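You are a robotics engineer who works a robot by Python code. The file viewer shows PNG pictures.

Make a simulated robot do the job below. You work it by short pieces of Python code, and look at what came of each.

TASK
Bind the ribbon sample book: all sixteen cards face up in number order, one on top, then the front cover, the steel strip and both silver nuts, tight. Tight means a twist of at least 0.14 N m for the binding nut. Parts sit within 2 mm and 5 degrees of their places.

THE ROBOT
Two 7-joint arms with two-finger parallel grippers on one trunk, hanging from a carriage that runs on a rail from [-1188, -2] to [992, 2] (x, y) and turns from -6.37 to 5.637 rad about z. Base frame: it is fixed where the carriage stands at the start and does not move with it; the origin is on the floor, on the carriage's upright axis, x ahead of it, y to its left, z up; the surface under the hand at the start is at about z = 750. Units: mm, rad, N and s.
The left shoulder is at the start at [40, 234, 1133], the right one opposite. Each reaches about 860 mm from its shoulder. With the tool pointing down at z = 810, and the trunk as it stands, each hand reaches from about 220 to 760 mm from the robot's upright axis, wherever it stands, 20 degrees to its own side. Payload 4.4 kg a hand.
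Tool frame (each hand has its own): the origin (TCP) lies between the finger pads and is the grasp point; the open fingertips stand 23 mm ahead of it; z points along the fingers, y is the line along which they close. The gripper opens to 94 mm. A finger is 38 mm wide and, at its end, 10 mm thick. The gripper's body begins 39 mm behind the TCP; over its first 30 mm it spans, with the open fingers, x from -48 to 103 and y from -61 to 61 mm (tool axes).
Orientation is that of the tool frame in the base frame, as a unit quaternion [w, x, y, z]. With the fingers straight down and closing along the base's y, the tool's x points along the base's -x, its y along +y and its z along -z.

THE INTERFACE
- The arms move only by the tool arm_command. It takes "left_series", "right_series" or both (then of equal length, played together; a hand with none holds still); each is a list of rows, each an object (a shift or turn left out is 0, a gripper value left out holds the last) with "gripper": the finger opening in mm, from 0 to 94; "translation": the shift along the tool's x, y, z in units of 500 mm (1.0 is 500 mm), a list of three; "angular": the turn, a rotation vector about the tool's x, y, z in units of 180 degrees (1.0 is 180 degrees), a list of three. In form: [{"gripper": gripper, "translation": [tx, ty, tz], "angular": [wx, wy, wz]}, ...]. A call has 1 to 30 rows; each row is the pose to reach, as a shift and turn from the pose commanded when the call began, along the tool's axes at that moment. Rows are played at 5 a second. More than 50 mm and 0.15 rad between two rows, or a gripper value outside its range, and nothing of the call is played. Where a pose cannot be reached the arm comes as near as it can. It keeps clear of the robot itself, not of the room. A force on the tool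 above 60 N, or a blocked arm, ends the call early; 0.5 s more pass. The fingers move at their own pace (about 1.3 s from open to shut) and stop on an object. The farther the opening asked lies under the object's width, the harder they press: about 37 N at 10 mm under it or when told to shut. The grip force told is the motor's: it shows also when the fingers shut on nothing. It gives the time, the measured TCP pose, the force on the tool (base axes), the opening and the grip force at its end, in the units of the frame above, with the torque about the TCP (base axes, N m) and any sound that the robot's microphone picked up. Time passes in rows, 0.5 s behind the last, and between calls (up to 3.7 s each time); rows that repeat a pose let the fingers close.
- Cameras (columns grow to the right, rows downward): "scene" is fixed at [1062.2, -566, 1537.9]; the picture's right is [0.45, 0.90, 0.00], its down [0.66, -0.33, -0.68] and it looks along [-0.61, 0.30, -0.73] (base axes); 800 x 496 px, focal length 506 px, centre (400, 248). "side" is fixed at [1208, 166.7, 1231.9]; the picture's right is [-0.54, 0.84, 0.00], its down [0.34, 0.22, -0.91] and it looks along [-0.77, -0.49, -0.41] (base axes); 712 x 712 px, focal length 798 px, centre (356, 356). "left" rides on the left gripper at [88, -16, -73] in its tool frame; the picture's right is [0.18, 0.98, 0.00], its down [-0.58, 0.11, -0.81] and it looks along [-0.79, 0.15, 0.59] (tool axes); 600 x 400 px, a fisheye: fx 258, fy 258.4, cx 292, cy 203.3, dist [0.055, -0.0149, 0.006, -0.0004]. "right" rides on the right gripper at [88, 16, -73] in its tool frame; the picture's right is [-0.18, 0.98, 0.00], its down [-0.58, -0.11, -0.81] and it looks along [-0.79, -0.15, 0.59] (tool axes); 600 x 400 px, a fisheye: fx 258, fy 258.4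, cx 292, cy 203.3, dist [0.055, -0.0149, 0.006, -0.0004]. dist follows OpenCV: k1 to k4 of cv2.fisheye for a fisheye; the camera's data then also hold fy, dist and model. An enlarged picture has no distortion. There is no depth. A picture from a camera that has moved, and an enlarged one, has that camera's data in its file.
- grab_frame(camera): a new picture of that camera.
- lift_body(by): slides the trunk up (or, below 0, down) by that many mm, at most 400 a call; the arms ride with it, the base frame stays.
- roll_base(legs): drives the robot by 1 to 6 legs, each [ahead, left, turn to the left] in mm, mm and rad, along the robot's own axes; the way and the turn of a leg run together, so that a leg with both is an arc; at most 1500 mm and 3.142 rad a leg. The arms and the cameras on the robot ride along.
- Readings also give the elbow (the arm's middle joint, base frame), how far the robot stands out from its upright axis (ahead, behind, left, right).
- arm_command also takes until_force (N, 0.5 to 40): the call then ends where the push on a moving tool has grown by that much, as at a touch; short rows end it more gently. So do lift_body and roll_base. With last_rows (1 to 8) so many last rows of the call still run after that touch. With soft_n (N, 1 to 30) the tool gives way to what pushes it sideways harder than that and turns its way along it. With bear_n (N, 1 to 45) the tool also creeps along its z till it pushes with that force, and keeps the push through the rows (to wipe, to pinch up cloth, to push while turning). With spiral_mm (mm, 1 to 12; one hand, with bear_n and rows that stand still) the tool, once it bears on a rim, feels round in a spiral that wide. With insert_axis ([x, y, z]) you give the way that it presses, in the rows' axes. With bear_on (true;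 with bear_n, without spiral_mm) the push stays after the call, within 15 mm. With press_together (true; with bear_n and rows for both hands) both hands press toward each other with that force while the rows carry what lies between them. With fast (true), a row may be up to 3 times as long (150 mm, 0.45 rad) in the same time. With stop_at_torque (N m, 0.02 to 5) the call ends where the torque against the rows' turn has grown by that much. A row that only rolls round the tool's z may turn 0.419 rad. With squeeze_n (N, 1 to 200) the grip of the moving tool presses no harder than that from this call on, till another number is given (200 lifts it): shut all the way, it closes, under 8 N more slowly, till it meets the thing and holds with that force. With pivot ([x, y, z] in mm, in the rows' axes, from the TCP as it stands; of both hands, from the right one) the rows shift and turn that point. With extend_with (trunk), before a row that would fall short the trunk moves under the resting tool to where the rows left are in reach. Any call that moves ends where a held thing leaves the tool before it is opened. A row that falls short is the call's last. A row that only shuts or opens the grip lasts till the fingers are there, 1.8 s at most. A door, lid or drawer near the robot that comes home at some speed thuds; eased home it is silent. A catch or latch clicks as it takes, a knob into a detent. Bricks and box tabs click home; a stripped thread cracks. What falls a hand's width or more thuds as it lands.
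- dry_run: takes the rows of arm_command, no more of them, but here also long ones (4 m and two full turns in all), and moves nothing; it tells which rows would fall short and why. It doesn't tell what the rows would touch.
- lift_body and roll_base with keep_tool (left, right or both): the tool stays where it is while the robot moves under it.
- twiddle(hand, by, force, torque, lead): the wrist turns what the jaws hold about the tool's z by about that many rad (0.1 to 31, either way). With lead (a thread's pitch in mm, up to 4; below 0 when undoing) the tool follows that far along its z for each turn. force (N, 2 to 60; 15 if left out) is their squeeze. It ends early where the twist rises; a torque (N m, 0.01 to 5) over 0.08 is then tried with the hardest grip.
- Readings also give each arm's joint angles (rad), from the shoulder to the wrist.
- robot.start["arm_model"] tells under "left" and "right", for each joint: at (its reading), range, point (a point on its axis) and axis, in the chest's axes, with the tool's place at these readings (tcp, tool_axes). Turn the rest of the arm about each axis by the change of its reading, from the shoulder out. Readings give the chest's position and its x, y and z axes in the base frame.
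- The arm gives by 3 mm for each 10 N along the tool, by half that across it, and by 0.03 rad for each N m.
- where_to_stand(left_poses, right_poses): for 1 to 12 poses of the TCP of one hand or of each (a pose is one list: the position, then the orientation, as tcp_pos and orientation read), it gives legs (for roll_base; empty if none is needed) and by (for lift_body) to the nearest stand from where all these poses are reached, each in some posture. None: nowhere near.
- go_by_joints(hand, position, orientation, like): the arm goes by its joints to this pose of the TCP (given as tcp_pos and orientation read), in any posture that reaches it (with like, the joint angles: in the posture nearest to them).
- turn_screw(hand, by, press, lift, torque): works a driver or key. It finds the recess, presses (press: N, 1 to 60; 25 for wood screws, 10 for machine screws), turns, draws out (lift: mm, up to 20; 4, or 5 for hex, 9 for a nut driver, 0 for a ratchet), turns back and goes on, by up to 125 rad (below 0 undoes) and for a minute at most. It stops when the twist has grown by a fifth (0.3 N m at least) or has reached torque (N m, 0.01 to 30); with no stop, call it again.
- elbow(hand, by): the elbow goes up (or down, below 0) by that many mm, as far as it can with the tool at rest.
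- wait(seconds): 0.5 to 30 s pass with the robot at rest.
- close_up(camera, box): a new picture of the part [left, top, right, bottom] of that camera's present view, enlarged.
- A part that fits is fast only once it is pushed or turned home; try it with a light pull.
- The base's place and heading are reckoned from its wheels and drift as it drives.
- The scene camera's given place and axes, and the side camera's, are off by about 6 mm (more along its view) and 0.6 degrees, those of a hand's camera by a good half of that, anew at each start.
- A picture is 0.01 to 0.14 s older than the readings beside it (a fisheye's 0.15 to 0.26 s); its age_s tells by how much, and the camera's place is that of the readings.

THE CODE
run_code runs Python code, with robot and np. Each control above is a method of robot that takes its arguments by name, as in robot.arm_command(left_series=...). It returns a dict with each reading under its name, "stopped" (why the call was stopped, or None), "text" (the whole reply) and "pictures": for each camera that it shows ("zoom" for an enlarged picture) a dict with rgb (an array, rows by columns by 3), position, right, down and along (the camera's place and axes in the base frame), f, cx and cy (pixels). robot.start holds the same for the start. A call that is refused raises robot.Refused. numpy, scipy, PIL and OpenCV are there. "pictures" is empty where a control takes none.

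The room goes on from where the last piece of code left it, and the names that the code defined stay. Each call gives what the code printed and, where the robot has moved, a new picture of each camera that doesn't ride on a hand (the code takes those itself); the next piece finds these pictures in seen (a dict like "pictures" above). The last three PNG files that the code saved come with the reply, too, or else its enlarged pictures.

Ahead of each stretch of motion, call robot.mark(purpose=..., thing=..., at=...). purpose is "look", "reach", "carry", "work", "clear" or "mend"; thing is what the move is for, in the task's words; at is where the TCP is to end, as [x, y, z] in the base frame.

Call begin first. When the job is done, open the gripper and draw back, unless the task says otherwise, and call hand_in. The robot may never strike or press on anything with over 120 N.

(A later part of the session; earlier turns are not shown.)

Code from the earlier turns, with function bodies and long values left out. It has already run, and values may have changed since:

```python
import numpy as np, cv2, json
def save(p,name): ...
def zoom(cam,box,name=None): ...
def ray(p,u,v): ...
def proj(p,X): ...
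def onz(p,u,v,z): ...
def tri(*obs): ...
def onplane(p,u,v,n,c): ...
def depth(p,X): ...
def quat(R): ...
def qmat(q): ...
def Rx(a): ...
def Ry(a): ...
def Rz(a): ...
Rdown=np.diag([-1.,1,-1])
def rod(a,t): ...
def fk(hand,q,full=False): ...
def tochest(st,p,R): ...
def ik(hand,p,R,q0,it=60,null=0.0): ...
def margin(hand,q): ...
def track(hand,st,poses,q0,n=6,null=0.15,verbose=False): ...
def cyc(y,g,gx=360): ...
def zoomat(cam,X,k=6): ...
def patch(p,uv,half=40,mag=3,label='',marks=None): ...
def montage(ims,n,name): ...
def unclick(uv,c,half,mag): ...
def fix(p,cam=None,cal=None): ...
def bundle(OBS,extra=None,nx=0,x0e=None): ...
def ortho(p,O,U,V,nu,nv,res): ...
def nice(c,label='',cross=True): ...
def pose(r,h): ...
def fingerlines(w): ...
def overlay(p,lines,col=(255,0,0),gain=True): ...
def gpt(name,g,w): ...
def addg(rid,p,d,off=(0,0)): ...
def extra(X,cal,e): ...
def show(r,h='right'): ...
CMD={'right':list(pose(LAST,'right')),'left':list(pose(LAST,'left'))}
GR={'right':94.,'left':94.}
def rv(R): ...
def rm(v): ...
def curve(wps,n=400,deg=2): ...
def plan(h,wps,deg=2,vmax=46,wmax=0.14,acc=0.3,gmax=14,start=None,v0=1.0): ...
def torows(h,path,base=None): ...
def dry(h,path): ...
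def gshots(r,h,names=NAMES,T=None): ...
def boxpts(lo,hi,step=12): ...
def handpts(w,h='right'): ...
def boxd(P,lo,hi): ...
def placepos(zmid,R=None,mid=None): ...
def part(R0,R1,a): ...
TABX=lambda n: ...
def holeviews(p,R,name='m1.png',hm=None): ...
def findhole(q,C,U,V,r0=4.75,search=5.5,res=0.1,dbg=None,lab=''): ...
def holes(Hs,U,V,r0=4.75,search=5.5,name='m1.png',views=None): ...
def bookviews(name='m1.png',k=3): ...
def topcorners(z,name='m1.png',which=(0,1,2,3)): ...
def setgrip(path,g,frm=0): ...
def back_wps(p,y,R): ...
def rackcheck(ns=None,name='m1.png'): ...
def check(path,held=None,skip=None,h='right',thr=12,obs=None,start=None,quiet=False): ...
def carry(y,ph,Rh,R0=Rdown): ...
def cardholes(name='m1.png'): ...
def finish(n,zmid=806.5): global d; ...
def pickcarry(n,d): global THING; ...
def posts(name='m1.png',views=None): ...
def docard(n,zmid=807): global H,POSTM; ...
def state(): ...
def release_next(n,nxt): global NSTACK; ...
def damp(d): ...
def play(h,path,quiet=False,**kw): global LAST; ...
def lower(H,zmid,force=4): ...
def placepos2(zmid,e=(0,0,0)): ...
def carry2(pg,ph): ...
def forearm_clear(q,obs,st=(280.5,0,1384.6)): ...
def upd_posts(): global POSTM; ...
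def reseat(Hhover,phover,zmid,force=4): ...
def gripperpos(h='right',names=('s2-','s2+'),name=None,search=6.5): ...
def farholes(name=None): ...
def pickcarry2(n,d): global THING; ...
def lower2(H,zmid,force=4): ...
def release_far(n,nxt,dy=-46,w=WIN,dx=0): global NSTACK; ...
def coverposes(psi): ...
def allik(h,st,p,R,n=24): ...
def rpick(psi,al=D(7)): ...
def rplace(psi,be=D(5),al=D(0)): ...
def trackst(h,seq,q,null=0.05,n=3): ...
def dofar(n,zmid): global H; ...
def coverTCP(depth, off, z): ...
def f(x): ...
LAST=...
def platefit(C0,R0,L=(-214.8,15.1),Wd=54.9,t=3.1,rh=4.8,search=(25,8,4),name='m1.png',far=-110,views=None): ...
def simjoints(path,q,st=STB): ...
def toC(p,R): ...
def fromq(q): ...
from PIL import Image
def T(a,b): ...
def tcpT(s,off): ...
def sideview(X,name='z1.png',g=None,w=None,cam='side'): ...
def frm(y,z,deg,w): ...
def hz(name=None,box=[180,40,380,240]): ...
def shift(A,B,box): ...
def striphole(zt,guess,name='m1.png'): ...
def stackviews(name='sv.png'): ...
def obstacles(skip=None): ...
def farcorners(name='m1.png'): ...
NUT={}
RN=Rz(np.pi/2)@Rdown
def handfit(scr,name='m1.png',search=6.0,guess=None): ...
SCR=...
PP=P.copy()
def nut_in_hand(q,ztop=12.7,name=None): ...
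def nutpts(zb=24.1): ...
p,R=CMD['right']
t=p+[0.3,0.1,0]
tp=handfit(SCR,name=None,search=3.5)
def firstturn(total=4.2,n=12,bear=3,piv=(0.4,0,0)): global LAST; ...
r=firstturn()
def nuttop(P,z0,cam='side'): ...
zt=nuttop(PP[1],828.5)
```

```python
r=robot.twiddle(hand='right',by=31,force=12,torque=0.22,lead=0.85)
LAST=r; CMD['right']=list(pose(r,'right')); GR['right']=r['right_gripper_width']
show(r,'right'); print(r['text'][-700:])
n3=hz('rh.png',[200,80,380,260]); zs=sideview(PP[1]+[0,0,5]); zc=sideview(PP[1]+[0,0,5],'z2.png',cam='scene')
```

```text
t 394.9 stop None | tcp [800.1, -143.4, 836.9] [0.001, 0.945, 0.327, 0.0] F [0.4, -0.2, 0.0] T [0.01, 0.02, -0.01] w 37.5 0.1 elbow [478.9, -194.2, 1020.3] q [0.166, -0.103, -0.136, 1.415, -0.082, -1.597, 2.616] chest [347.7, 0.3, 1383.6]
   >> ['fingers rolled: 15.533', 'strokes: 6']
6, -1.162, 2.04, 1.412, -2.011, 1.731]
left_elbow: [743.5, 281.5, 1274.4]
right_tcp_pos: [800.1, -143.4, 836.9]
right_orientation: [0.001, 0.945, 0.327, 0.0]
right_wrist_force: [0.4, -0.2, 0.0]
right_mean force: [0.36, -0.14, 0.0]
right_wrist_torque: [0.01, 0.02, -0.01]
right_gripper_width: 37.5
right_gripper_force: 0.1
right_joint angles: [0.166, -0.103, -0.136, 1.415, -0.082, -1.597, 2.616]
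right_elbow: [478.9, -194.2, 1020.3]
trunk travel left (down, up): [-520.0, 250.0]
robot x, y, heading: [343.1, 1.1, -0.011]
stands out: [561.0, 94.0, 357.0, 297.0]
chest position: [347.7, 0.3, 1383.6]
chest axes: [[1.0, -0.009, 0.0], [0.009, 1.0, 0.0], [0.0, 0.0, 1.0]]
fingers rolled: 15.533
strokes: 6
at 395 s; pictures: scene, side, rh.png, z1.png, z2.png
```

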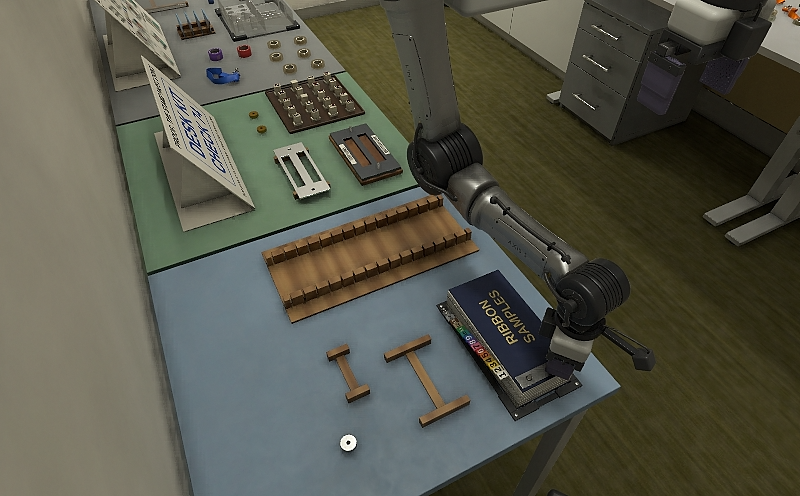

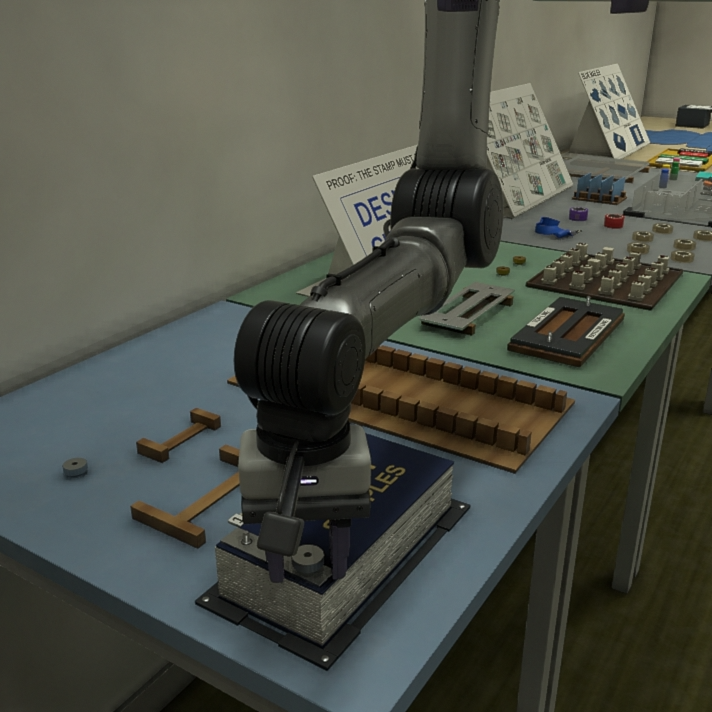

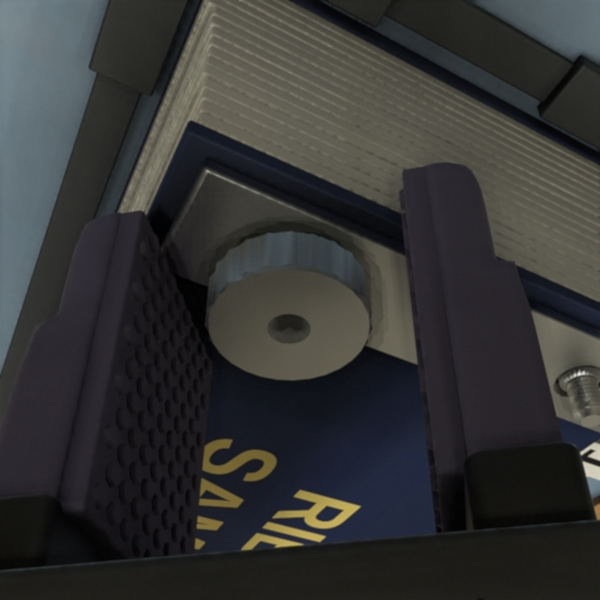

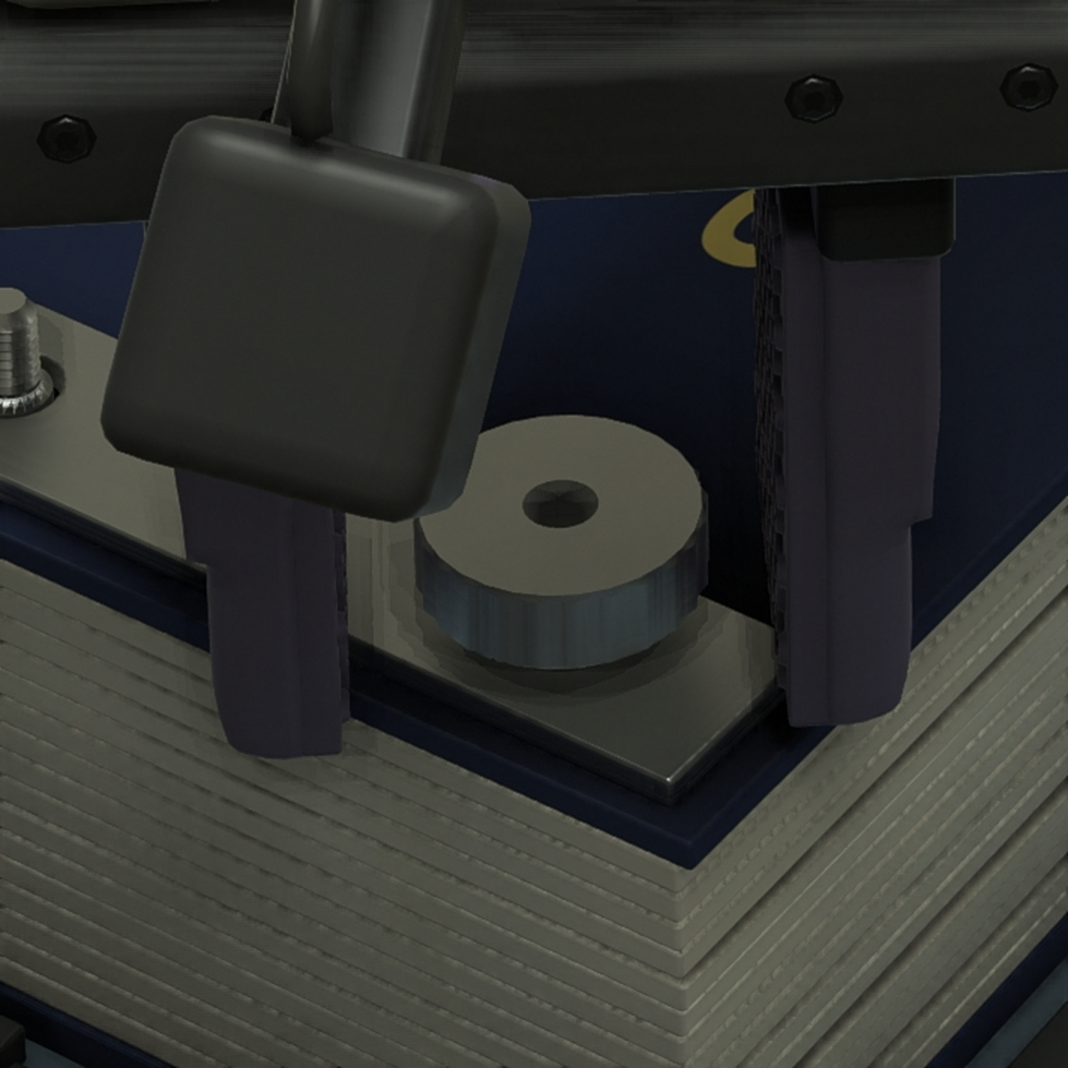

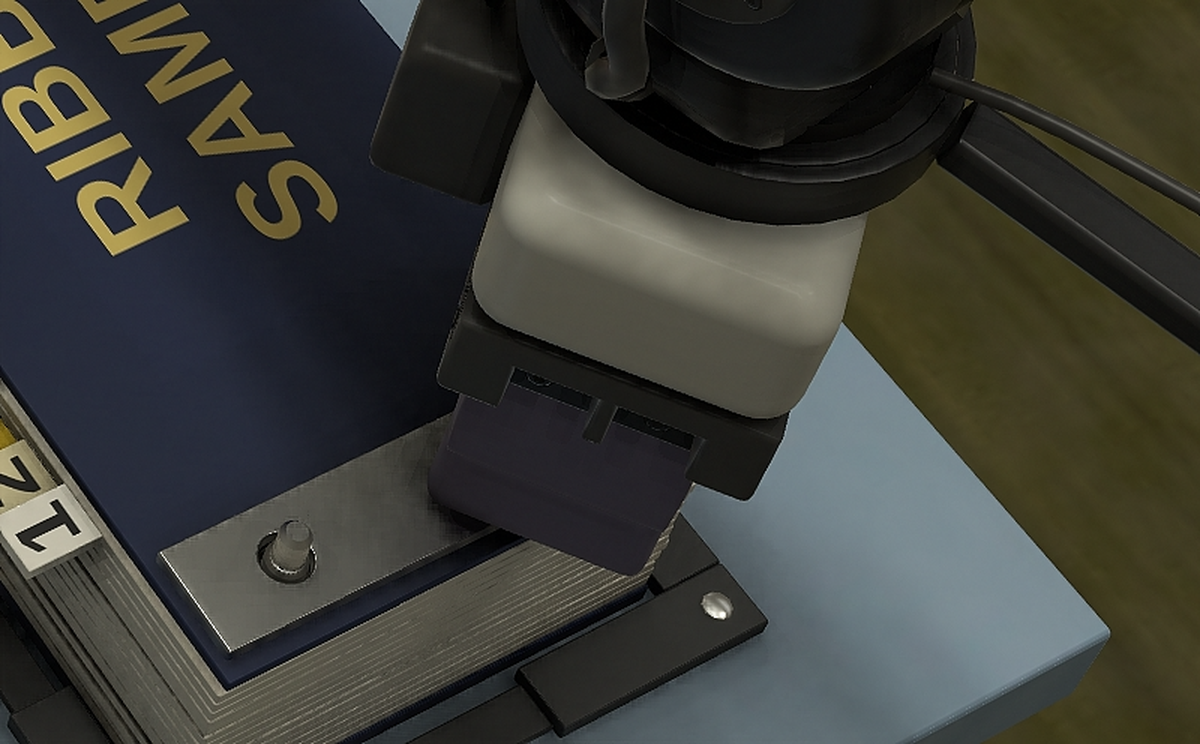

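```python
P1=holes([PP[0]],[0,1,0],[1,0,0],r0=1.95,search=2.0,name='m1.png')
sh=P1[0]-PP[0]; print('post shift',sh)
zt=nuttop(PP[1]+[sh[0],sh[1],0],826.3); print('bottom',zt-11.45,'tcp-top',r['right_tcp_pos'][2]-zt)
t0,_=nut_in_hand(n3); print(onz(t0,289,328,12.68), 'if centred z:',[ (z,np.round(onz(t0,289,328,z),2).tolist()) for z in(11.5,12,12.5)])
Image.fromarray(farcorners()).save('m2.png')
```

```text
hole [ 800.74 -207.96  822.44] gap 0.06 [2.   0.05 2.   0.02]
post shift [ 0.13 -0.2   0.05]
 nut top [ 800.76 -144.16  826.26] lateral [ 0.06 -0.08] r 3.33 0.02
bottom 814.8149085822497 tcp-top 10.635091417750232
[-3.83 -2.05 12.68] if centred z: [(11.5, [-2.58, -1.77, 11.5]), (12, [-3.11, -1.89, 12.0]), (12.5, [-3.64, -2.01, 12.5])]
at 395 s; pictures: m1.png, m2.png
```

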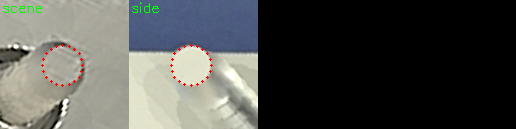

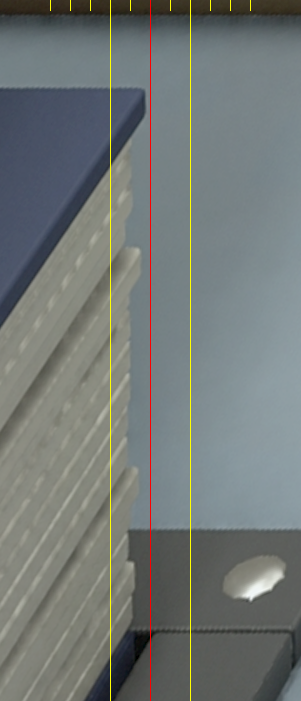

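```python
def tw(by=31,lead=0.6,torque=0.22,force=12):
    global LAST
    r=robot.twiddle(hand='right',by=by,force=force,torque=torque,lead=lead)
    LAST=r; CMD['right']=list(pose(r,'right')); GR['right']=r['right_gripper_width']
    show(r,'right'); print(r['text'][r['text'].find('chest axes'):]); return r
r=tw()
n3=hz('rh.png',[200,80,380,260]); zs=sideview(PP[1]+[0,0,5])
zt=nuttop(PP[1]+[sh[0],sh[1],0],824.0); print('bottom',zt-11.45)
```

```text
t 443.2 stop the twist at the wrist rose to the torque asked for | tcp [801.0, -142.6, 835.5] [-0.003, 0.233, 0.972, -0.001] F [-0.9, -0.1, -0.4] T [0.02, -0.01, 0.0] w 36.9 0.1 elbow [540.5, -326.4, 1055.4] q [0.377, 0.307, -0.785, 1.401, 0.483, -1.489, 1.126] chest [347.7, 0.4, 1384.0]
   >> ['fingers rolled: 7.313', 'strokes: 5', 'stopped: the twist at the wrist rose to the torque asked for']
chest axes: [[1.0, -0.009, 0.0], [0.009, 1.0, 0.0], [0.0, 0.0, 1.0]]
fingers rolled: 7.313
strokes: 5
stopped: the twist at the wrist rose to the torque asked for
 nut top [ 801.95 -145.73  822.61] lateral [ 1.25 -1.65] r 3.25 0.29
bottom 811.1610398200843
at 443 s; pictures: scene, side, rh.png, z1.png
```

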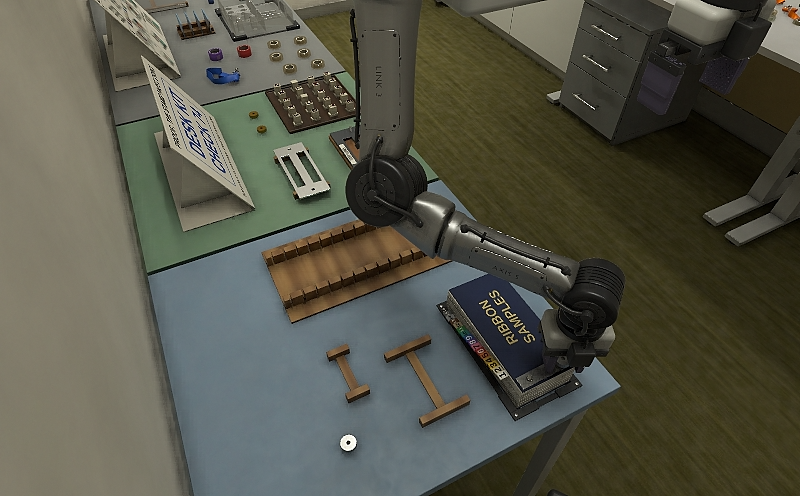

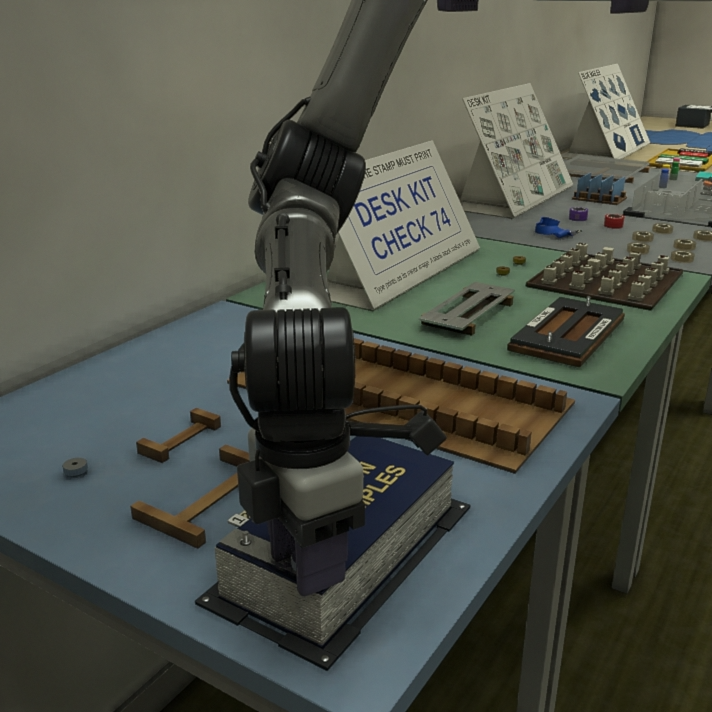

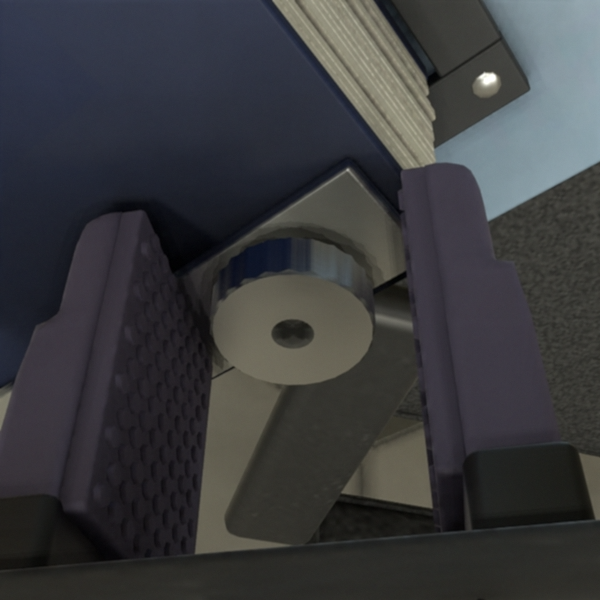

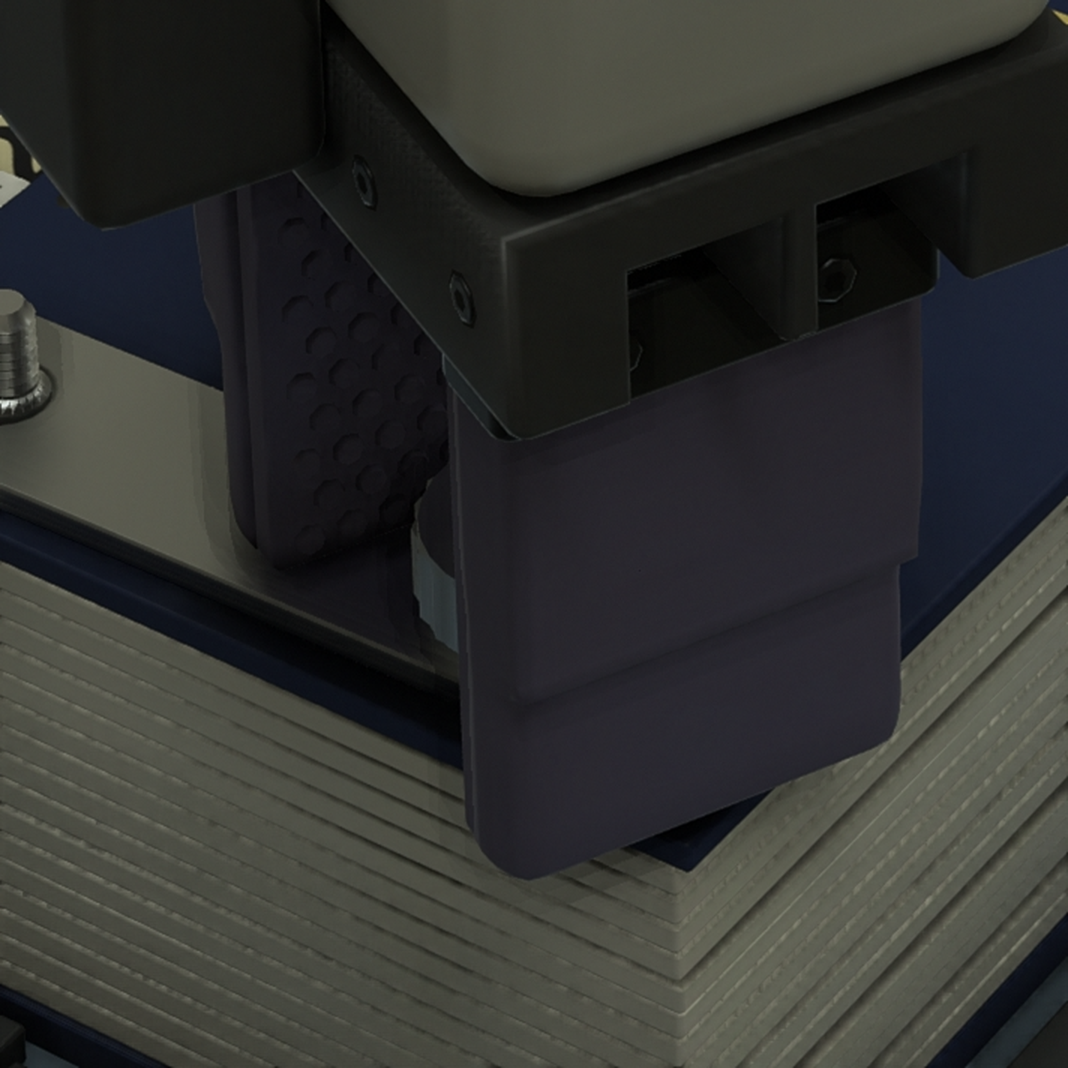

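```python
tp=handfit({'scene':[(-1,-39.24),(-1,-21.38),(-1,39.24)],'side':[(-1,39.24),(-1,21.38)]},search=3.0)
print('fingertips z',tp[2]-23)
def crop(cam,X,half=100,out=600,gam=0.55):
    q=zoomat(cam,np.array(X,float),6); uv=proj(fix(q),np.array(X,float))[0]; u,v=int(uv[0]),int(uv[1])
    l,t=max(u-half,0),max(v-half,0)
    im=np.clip(255*(q['rgb'][t:t+2*half,l:l+2*half]/255.)**gam,0,255).astype(np.uint8); k=out/(2*half)
    im=cv2.resize(im,None,fx=k,fy=k,interpolation=cv2.INTER_CUBIC)
    return np.ascontiguousarray(im),fix(q),(l,t,k)
im,q,(l,t,k)=crop('side',NUT['nut1']-[0,0,6],80,800)
for z,rr,col in((750.2,9.0,(255,0,0)),(750.2,10.0,(0,255,0)),(754.6,12.8,(0,0,255))):
    for a_ in np.linspace(-0.6,2.6,24):
        u,v=proj(q,np.r_[NUT['nut1'][:2]+rr*np.array([np.cos(a_),np.sin(a_)]),z])[0]; cv2.circle(im,(int((u-l)*k),int((v-t)*k)),1,col,-1)
Image.fromarray(im).save('z1.png')
i1,q1,o1=crop('side',[811.5,-227.5,812],50,600); i2,q2,o2=crop('scene',[811.5,-227.5,812],50,600)
Image.fromarray(np.hstack([i1,i2])).save('z2.png')
```

```text
true tcp [ 801.05 -144.04  835.93] true-cmd [ 0.05 -1.44  0.43] true-read [ 0.05 -1.44  0.43] res mm [ 0.03  0.06  0.53  0.05 -0.13 -0.03  0.19  0.02 -0.06 -0.44]
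fingertips z 812.9297095560347
at 443 s; pictures: m1.png, z1.png, z2.png
```

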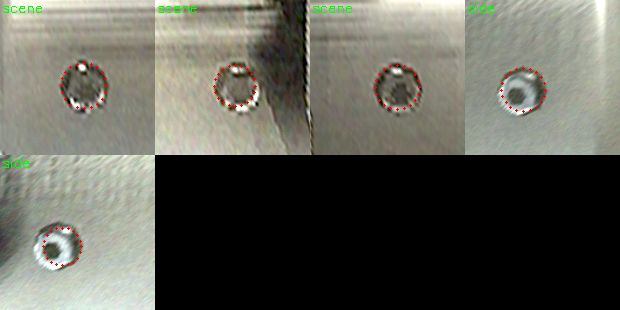

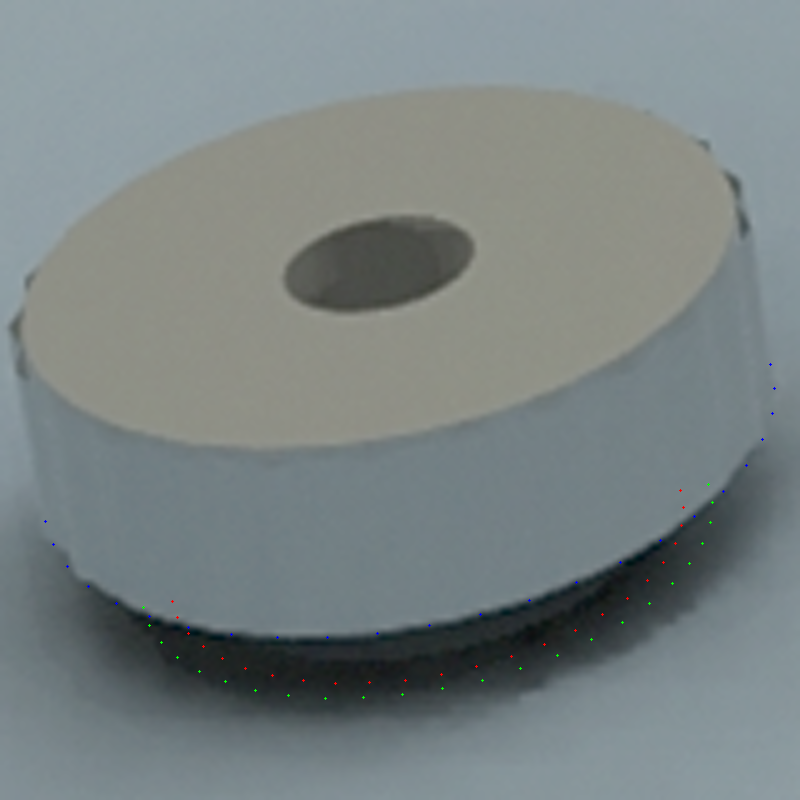

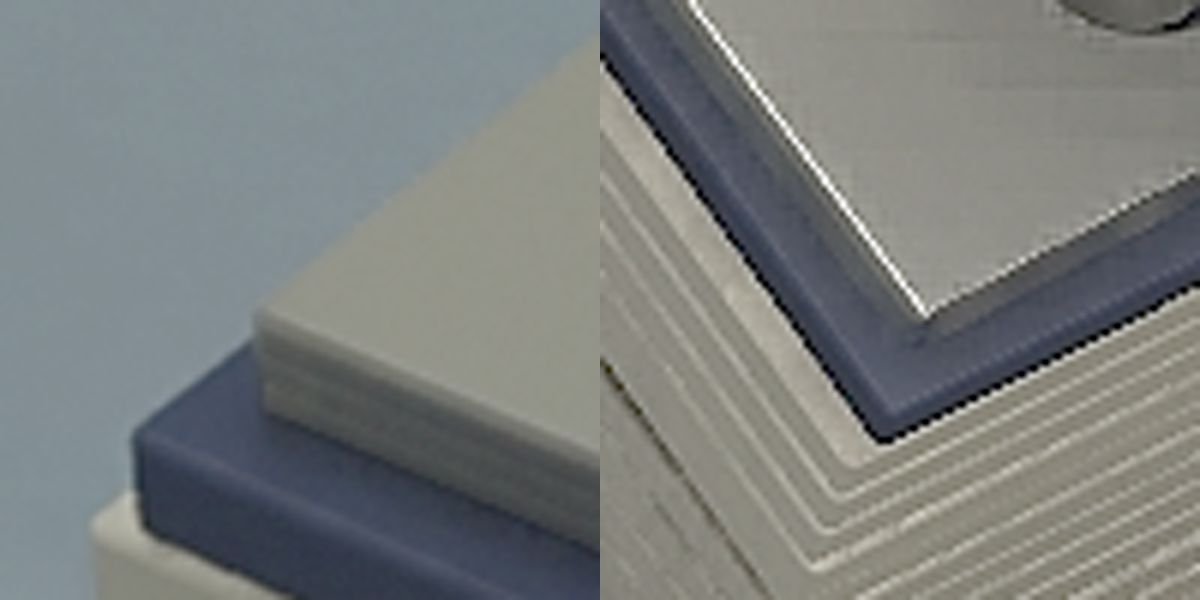

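```python
X,e=tri((q1,o1[0]+262/o1[2],o1[1]+314/o1[2]),(q2,o2[0]+327/o2[2],o2[1]+315/o2[2])); print('strip corner',X,e)
_ob8=obstacles
def obstacles(skip=None):
    o=_ob8(skip); o.pop('nut2'); o['nutA']=([788,-157,812],[813.5,-131,825.5]); return o
p,R=CMD['right']; GR['right']=37.
yaw0=np.arctan2(-R[1,0],-R[0,0]); print('yaw',yaw0)
hovn=np.r_[NUT['nut1'][:2],793.0]+[0,-1.5,0]
R0_=Rz(yaw0)@Rdown
a=plan('right',[(p+[0,0,30],R0_,38.,0.5),(p+[-6,-40,48],Rz(yaw0+0.2)@Rdown,38.),(hovn+[8,45,55],Rz(1.4)@Rdown,38.),(hovn+[0,0,22],RN,38.,0.6),(hovn,RN,38.,0.3)])
o=obstacles(); o.pop('nutA'); o.pop('post2')
res=check(a,obs=o); print(check(a[3:],start=a[2])); d=dry('right',a); print(d)
print([(np.round(x[0]).tolist(),round(np.arctan2(-x[1][1,0],-x[1][0,0]),2)) for x in a])
```

```text
strip corner [ 812.94 -227.32  812.75] [0.1 0.1]
yaw -0.4705541552502712
  rows 20 reach 529..620 {('fing', 'stack'): (6.2, 0), ('fing', 'strip'): (2.9, 0), ('fing', 'nut1'): (8.4, 19)}
  rows 17 reach 529..620 {('fing', 'nut1'): (8.4, 16)}
{('fing', 'nut1'): (8.4, 16)}
every row is in reach
[([801.0, -143.0, 843.0], np.float64(-0.47)), ([800.0, -149.0, 862.0], np.float64(-0.44)), ([797.0, -167.0, 876.0], np.float64(-0.35)), ([794.0, -187.0, 878.0], np.float64(-0.23)), ([791.0, -207.0, 877.0], np.float64(-0.11)), ([788.0, -229.0, 876.0], np.float64(0.01)), ([785.0, -250.0, 874.0], np.float64(0.14)), ([782.0, -272.0, 872.0], np.float64(0.27)), ([779.0, -294.0, 869.0], np.float64(0.41)), ([776.0, -316.0, 866.0], np.float64(0.54)), ([772.0, -338.0, 863.0], np.float64(0.67)), ([769.0, -360.0, 860.0], np.float64(0.81)), ([766.0, -382.0, 857.0], np.float64(0.94)), ([763.0, -405.0, 853.0], np.float64(1.07)), ([759.0, -427.0, 849.0], np.float64(1.2)), ([756.0, -449.0, 844.0], np.float64(1.32)), ([752.0, -471.0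, 836.0], np.float64(1.44)), ([748.0, -494.0, 819.0], np.float64(1.54)), ([747.0, -502.0, 801.0], np.float64(1.57)), ([747.0, -503.0, 793.0], np.float64(1.57))]
at 443 s; pictures: scene, side
```

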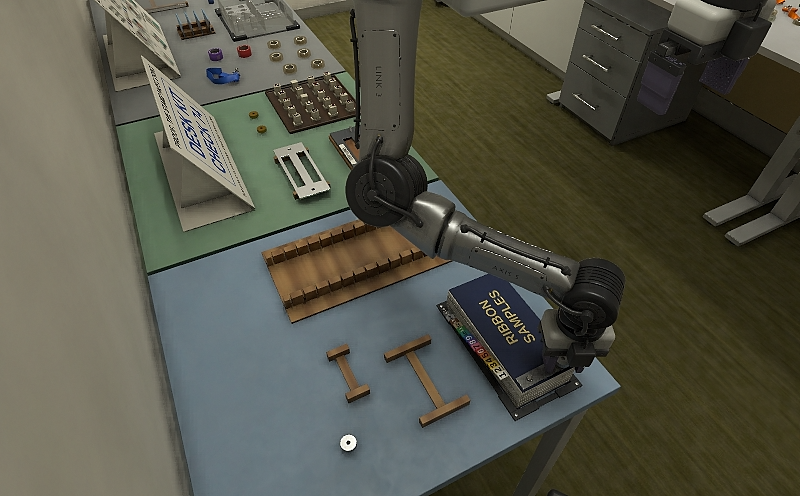

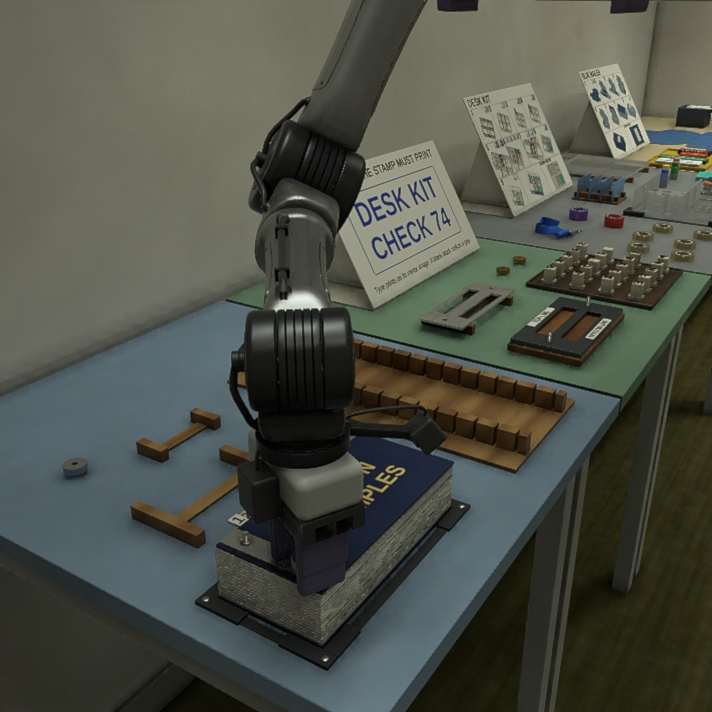

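```python
p,R=CMD['right']
robot.mark(purpose='work',thing='silver nut',at=[float(PP[1][0]),float(PP[1][1]),838.0])
r=robot.arm_command(right_series=[{'translation':[0,0,-2.2/500]}]); LAST=r; CMD['right']=list(pose(r,'right')); show(r,'right')
tp=handfit({'scene':[(-1,-39.24),(-1,-21.38),(-1,39.24)],'side':[(-1,39.24),(-1,21.38)]},search=3.0,name=None)
b0=hz(None,[200,80,380,260])
if tp[2]-23>813.9:
    r=tw(by=6,lead=0.3)
b1=hz(None,[200,80,380,260]); Image.fromarray(np.hstack([b0['rgb'],b1['rgb']])).save('rh.png')
```

```text
t 443.7 stop None | tcp [802.9, -143.7, 838.9] [-0.003, 0.233, 0.972, -0.001] F [-0.3, 0.1, 0.0] T [0.01, -0.01, 0.02] w 36.9 0.1 elbow [538.5, -326.3, 1054.0] q [0.377, 0.307, -0.784, 1.408, 0.483, -1.494, 1.126] chest [347.7, 0.3, 1384.0]
   >> ["right joints allow a turn about the tool's z of: [2.443, -4.712]"]
  true tcp [ 801.02 -144.19  837.63] true-cmd [-1.88 -0.49 -1.27] true-read [-1.88 -0.49 -1.27] res mm [-0.    0.02  0.17 -0.1  -0.29  0.03 -0.02  0.06 -0.01 -0.04]
t 476.8 stop None | tcp [801.0, -143.4, 837.8] [-0.004, 0.091, 0.996, -0.001] F [0.2, -0.7, 0.4] T [0.03, -0.01, -0.01] w 37.3 0.0 elbow [553.2, -345.1, 1070.5] q [0.436, 0.36, -0.906, 1.408, 0.567, -1.45, 0.913] chest [347.3, 0.8, 1384.9]
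   >> ['fingers rolled: 6.004', 'strokes: 4']
chest axes: [[1.0, -0.009, 0.0], [0.009, 1.0, 0.0], [0.0, 0.0, 1.0]]
fingers rolled: 6.004
strokes: 4
at 477 s; pictures: scene, side, rh.png
```

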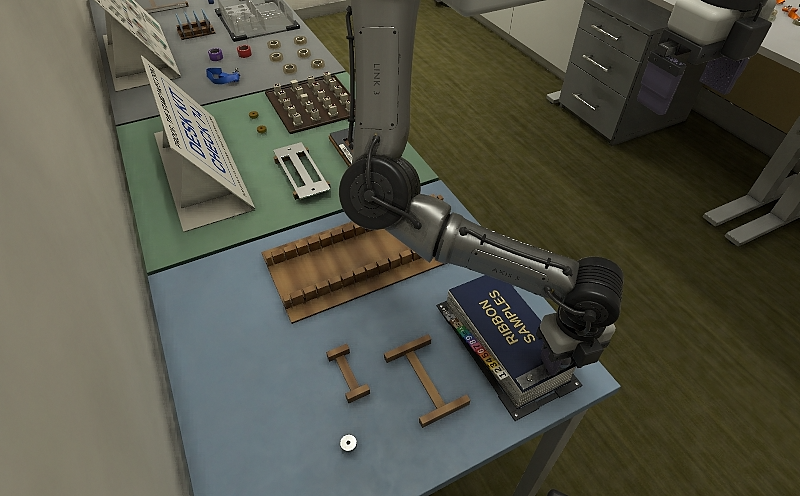

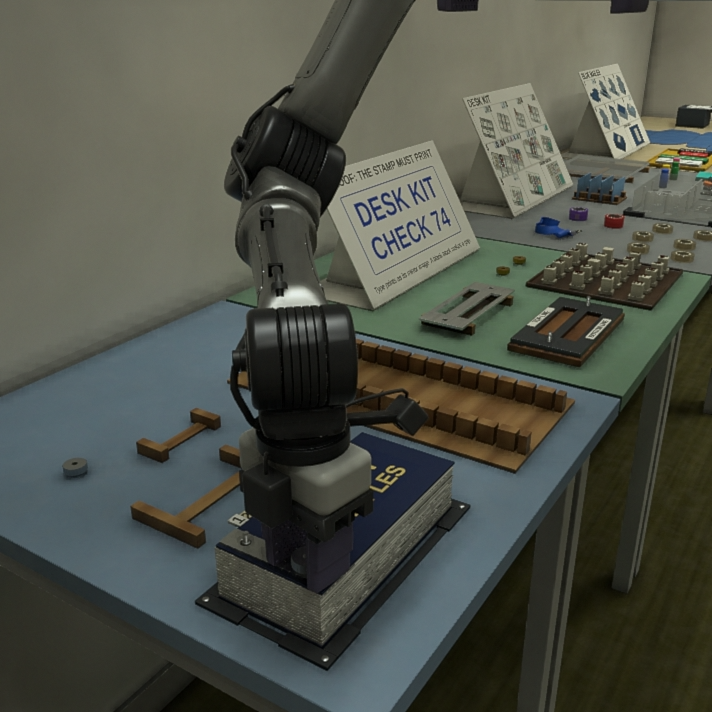

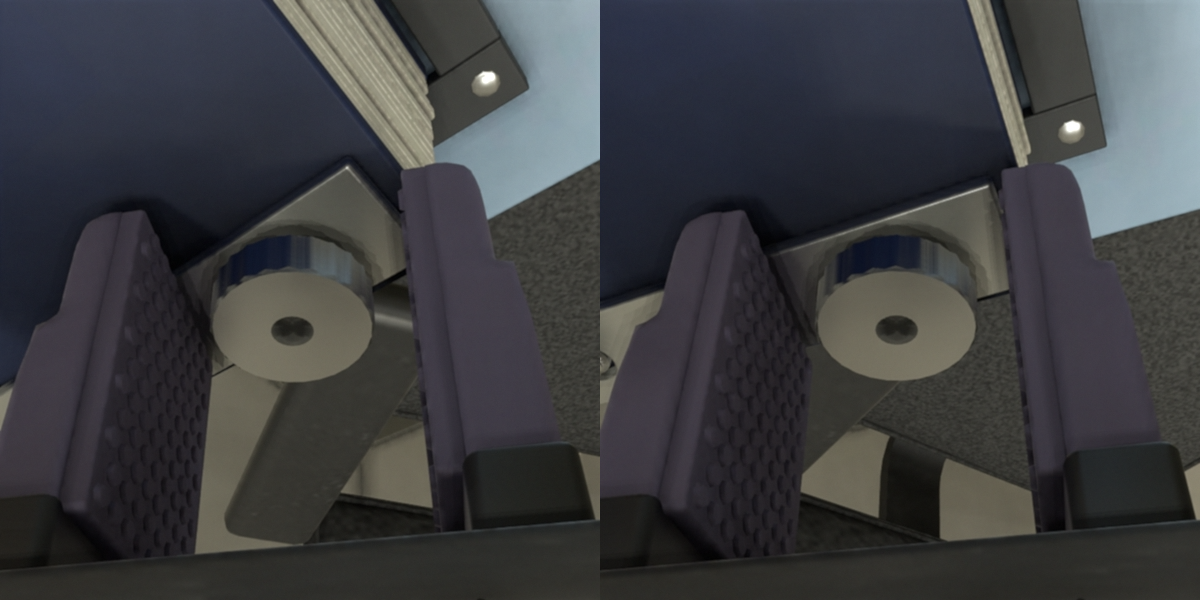

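```python
print(r['text'])
P1=holes([PP[0]],[0,1,0],[1,0,0],r0=1.95,search=2.0,name=None); sh=P1[0]-PP[0]; print(sh)
C=PP[1][:2]+sh[:2]
def ringcrop(cam,C,zs_,half=130,out=900,rr=12.5):
    im,q,(l,t,k)=crop(cam,np.r_[C,820.],half,out,0.45)
    for z,col in zip(zs_,((255,0,0),(0,255,0),(0,128,255))):
        for r_ in(rr,3.3):
          for a_ in np.linspace(0,6.283,60 if r_>5 else 20):
            u,v=proj(q,np.r_[C+r_*np.array([np.cos(a_),np.sin(a_)]),z])[0]; cv2.circle(im,(int((u-l)*k),int((v-t)*k)),1,col,-1)
    return im
Image.fromarray(ringcrop('side',C,(825.1,824.15))).save('z1.png')
Image.fromarray(ringcrop('scene',C,(825.1,824.15),half=70)).save('z2.png')
tp=handfit({'scene':[(-1,-39.24),(-1,-21.38),(-1,39.24)],'side':[(-1,39.24),(-1,21.38)]},search=3.0,name=None)
```

```text
clock: 476.8
left_tcp_pos: [725.3, -18.2, 1245.0]
left_orientation: [0.0, 0.004, 1.0, 0.0]
left_wrist_force: [0.6, 0.1, -0.1]
left_mean force: [-0.2, 0.02, 0.05]
left_wrist_torque: [-0.01, -0.01, -0.02]
left_gripper_width: 93.6
left_gripper_force: 0.1
left_joint angles: [1.237, 0.206, -1.162, 2.04, 1.412, -2.009, 1.731]
left_elbow: [743.5, 281.5, 1274.4]
right_tcp_pos: [801.0, -143.4, 837.8]
right_orientation: [-0.004, 0.091, 0.996, -0.001]
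right_wrist_force: [0.2, -0.7, 0.4]
right_mean force: [0.31, 0.47, 0.31]
right_wrist_torque: [0.03, -0.01, -0.01]
right_gripper_width: 37.3
right_gripper_force: 0.0
right_joint angles: [0.436, 0.36, -0.906, 1.408, 0.567, -1.45, 0.913]
right_elbow: [553.2, -345.1, 1070.5]
trunk travel left (down, up): [-521.0, 249.0]
robot x, y, heading: [343.1, 1.1, -0.011]
stands out: [511.0, 94.0, 357.0, 427.0]
chest position: [347.3, 0.8, 1384.9]
chest axes: [[1.0, -0.009, 0.0], [0.009, 1.0, 0.0], [0.0, 0.0, 1.0]]
fingers rolled: 6.004
strokes: 4
  hole [ 800.99 -207.99  822.4 ] gap 0.07 [1.95 0.06 2.   0.02]
[ 0.37 -0.22  0.  ]
  true tcp [ 800.09 -144.35  837.75] true-cmd [-0.91 -0.95 -0.05] true-read [-0.91 -0.95 -0.05] res mm [ 0.02  0.03  0.39 -0.3  -0.28  0.17  0.01  0.04  0.01 -0.08]
at 477 s; pictures: z1.png, z2.png
```

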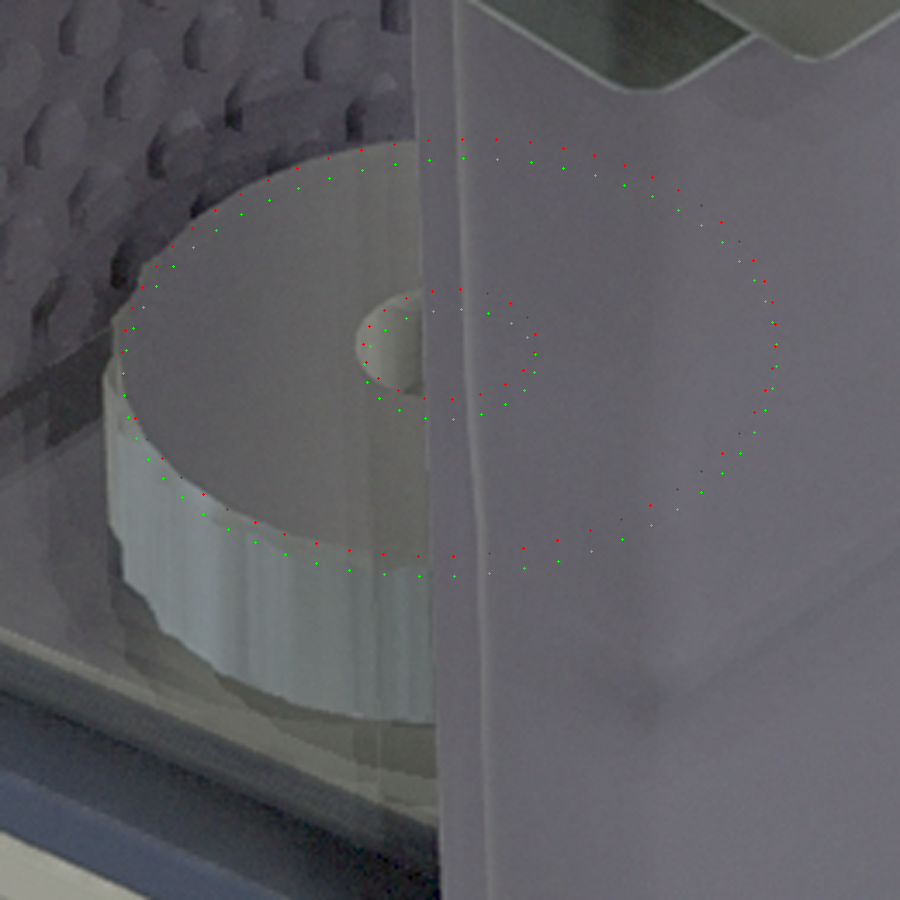

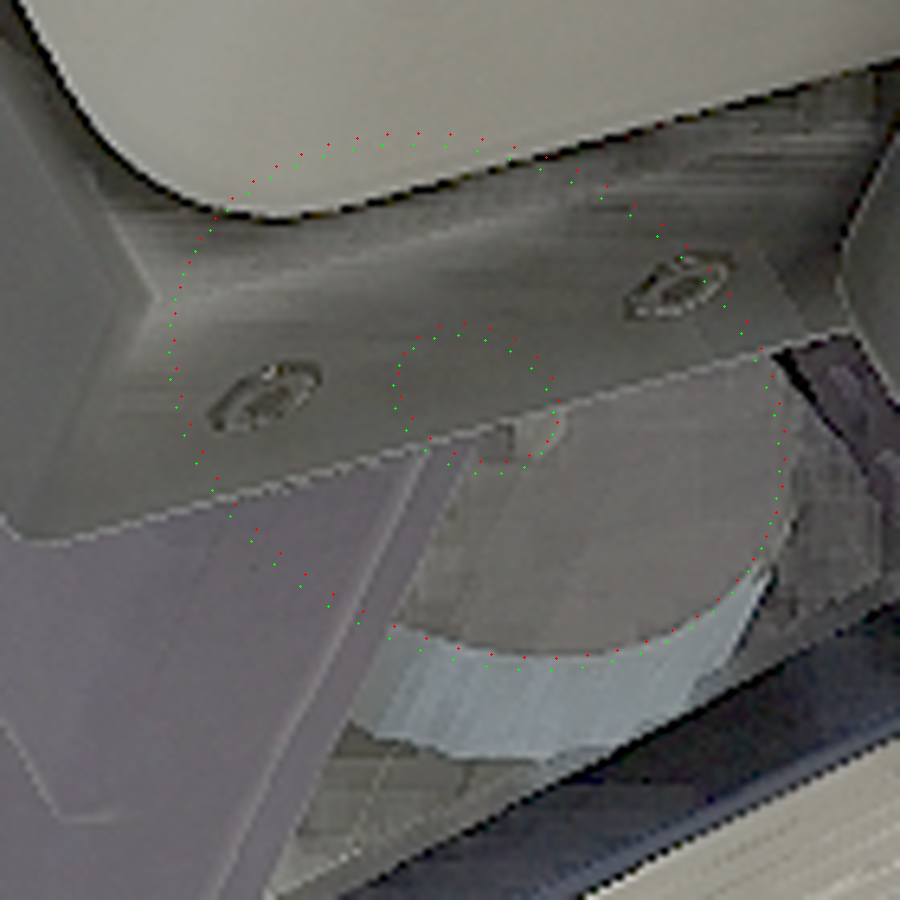

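```python
def torquetest(sq=18,tq=0.18,step=0.008,n=25):
    global LAST
    r=robot.arm_command(right_series=[{'gripper':0}]*3,squeeze_n=sq); show(r,'right')
    i0=hz(None,[240,130,330,220])
    r=robot.arm_command(right_series=[{'gripper':0,'angular':[0,0,k*step/np.pi]} for k in range(1,n+1)],stop_at_torque=tq); show(r,'right')
    LAST=r; CMD['right']=list(pose(r,'right')); GR['right']=0.
    i1=hz(None,[240,130,330,220]); Image.fromarray(np.hstack([i0['rgb'],i1['rgb']])).save('rh.png')
    print(r['text'][r['text'].find('chest axes'):]); return r
r=torquetest()
```

```text
t 478.4 stop None | tcp [801.1, -142.9, 837.8] [-0.002, 0.09, 0.996, 0.0] F [1.1, 2.2, 0.4] T [0.01, 0.0, 0.01] w 24.2 16.4 elbow [553.2, -345.1, 1070.5] q [0.436, 0.36, -0.906, 1.41, 0.567, -1.449, 0.913] chest [347.5, 1.1, 1384.9]
   >> ["right joints allow a turn about the tool's z of: [2.618, -4.363]"]
t 484.6 stop None | tcp [802.0, -142.8, 838.0] [-0.008, 0.19, 0.982, -0.001] F [0.5, -0.9, -0.4] T [0.0, 0.04, 0.01] w 23.7 17.9 elbow [546.4, -334.5, 1059.3] q [0.412, 0.335, -0.85, 1.403, 0.536, -1.473, 1.077] chest [347.3, 0.9, 1384.9]
   >> ["right joints allow a turn about the tool's z of: [2.443, -4.538]"]
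chest axes: [[1.0, -0.009, 0.0], [0.009, 1.0, 0.0], [0.0, 0.0, 1.0]]
at 485 s; pictures: scene, side, rh.png
```

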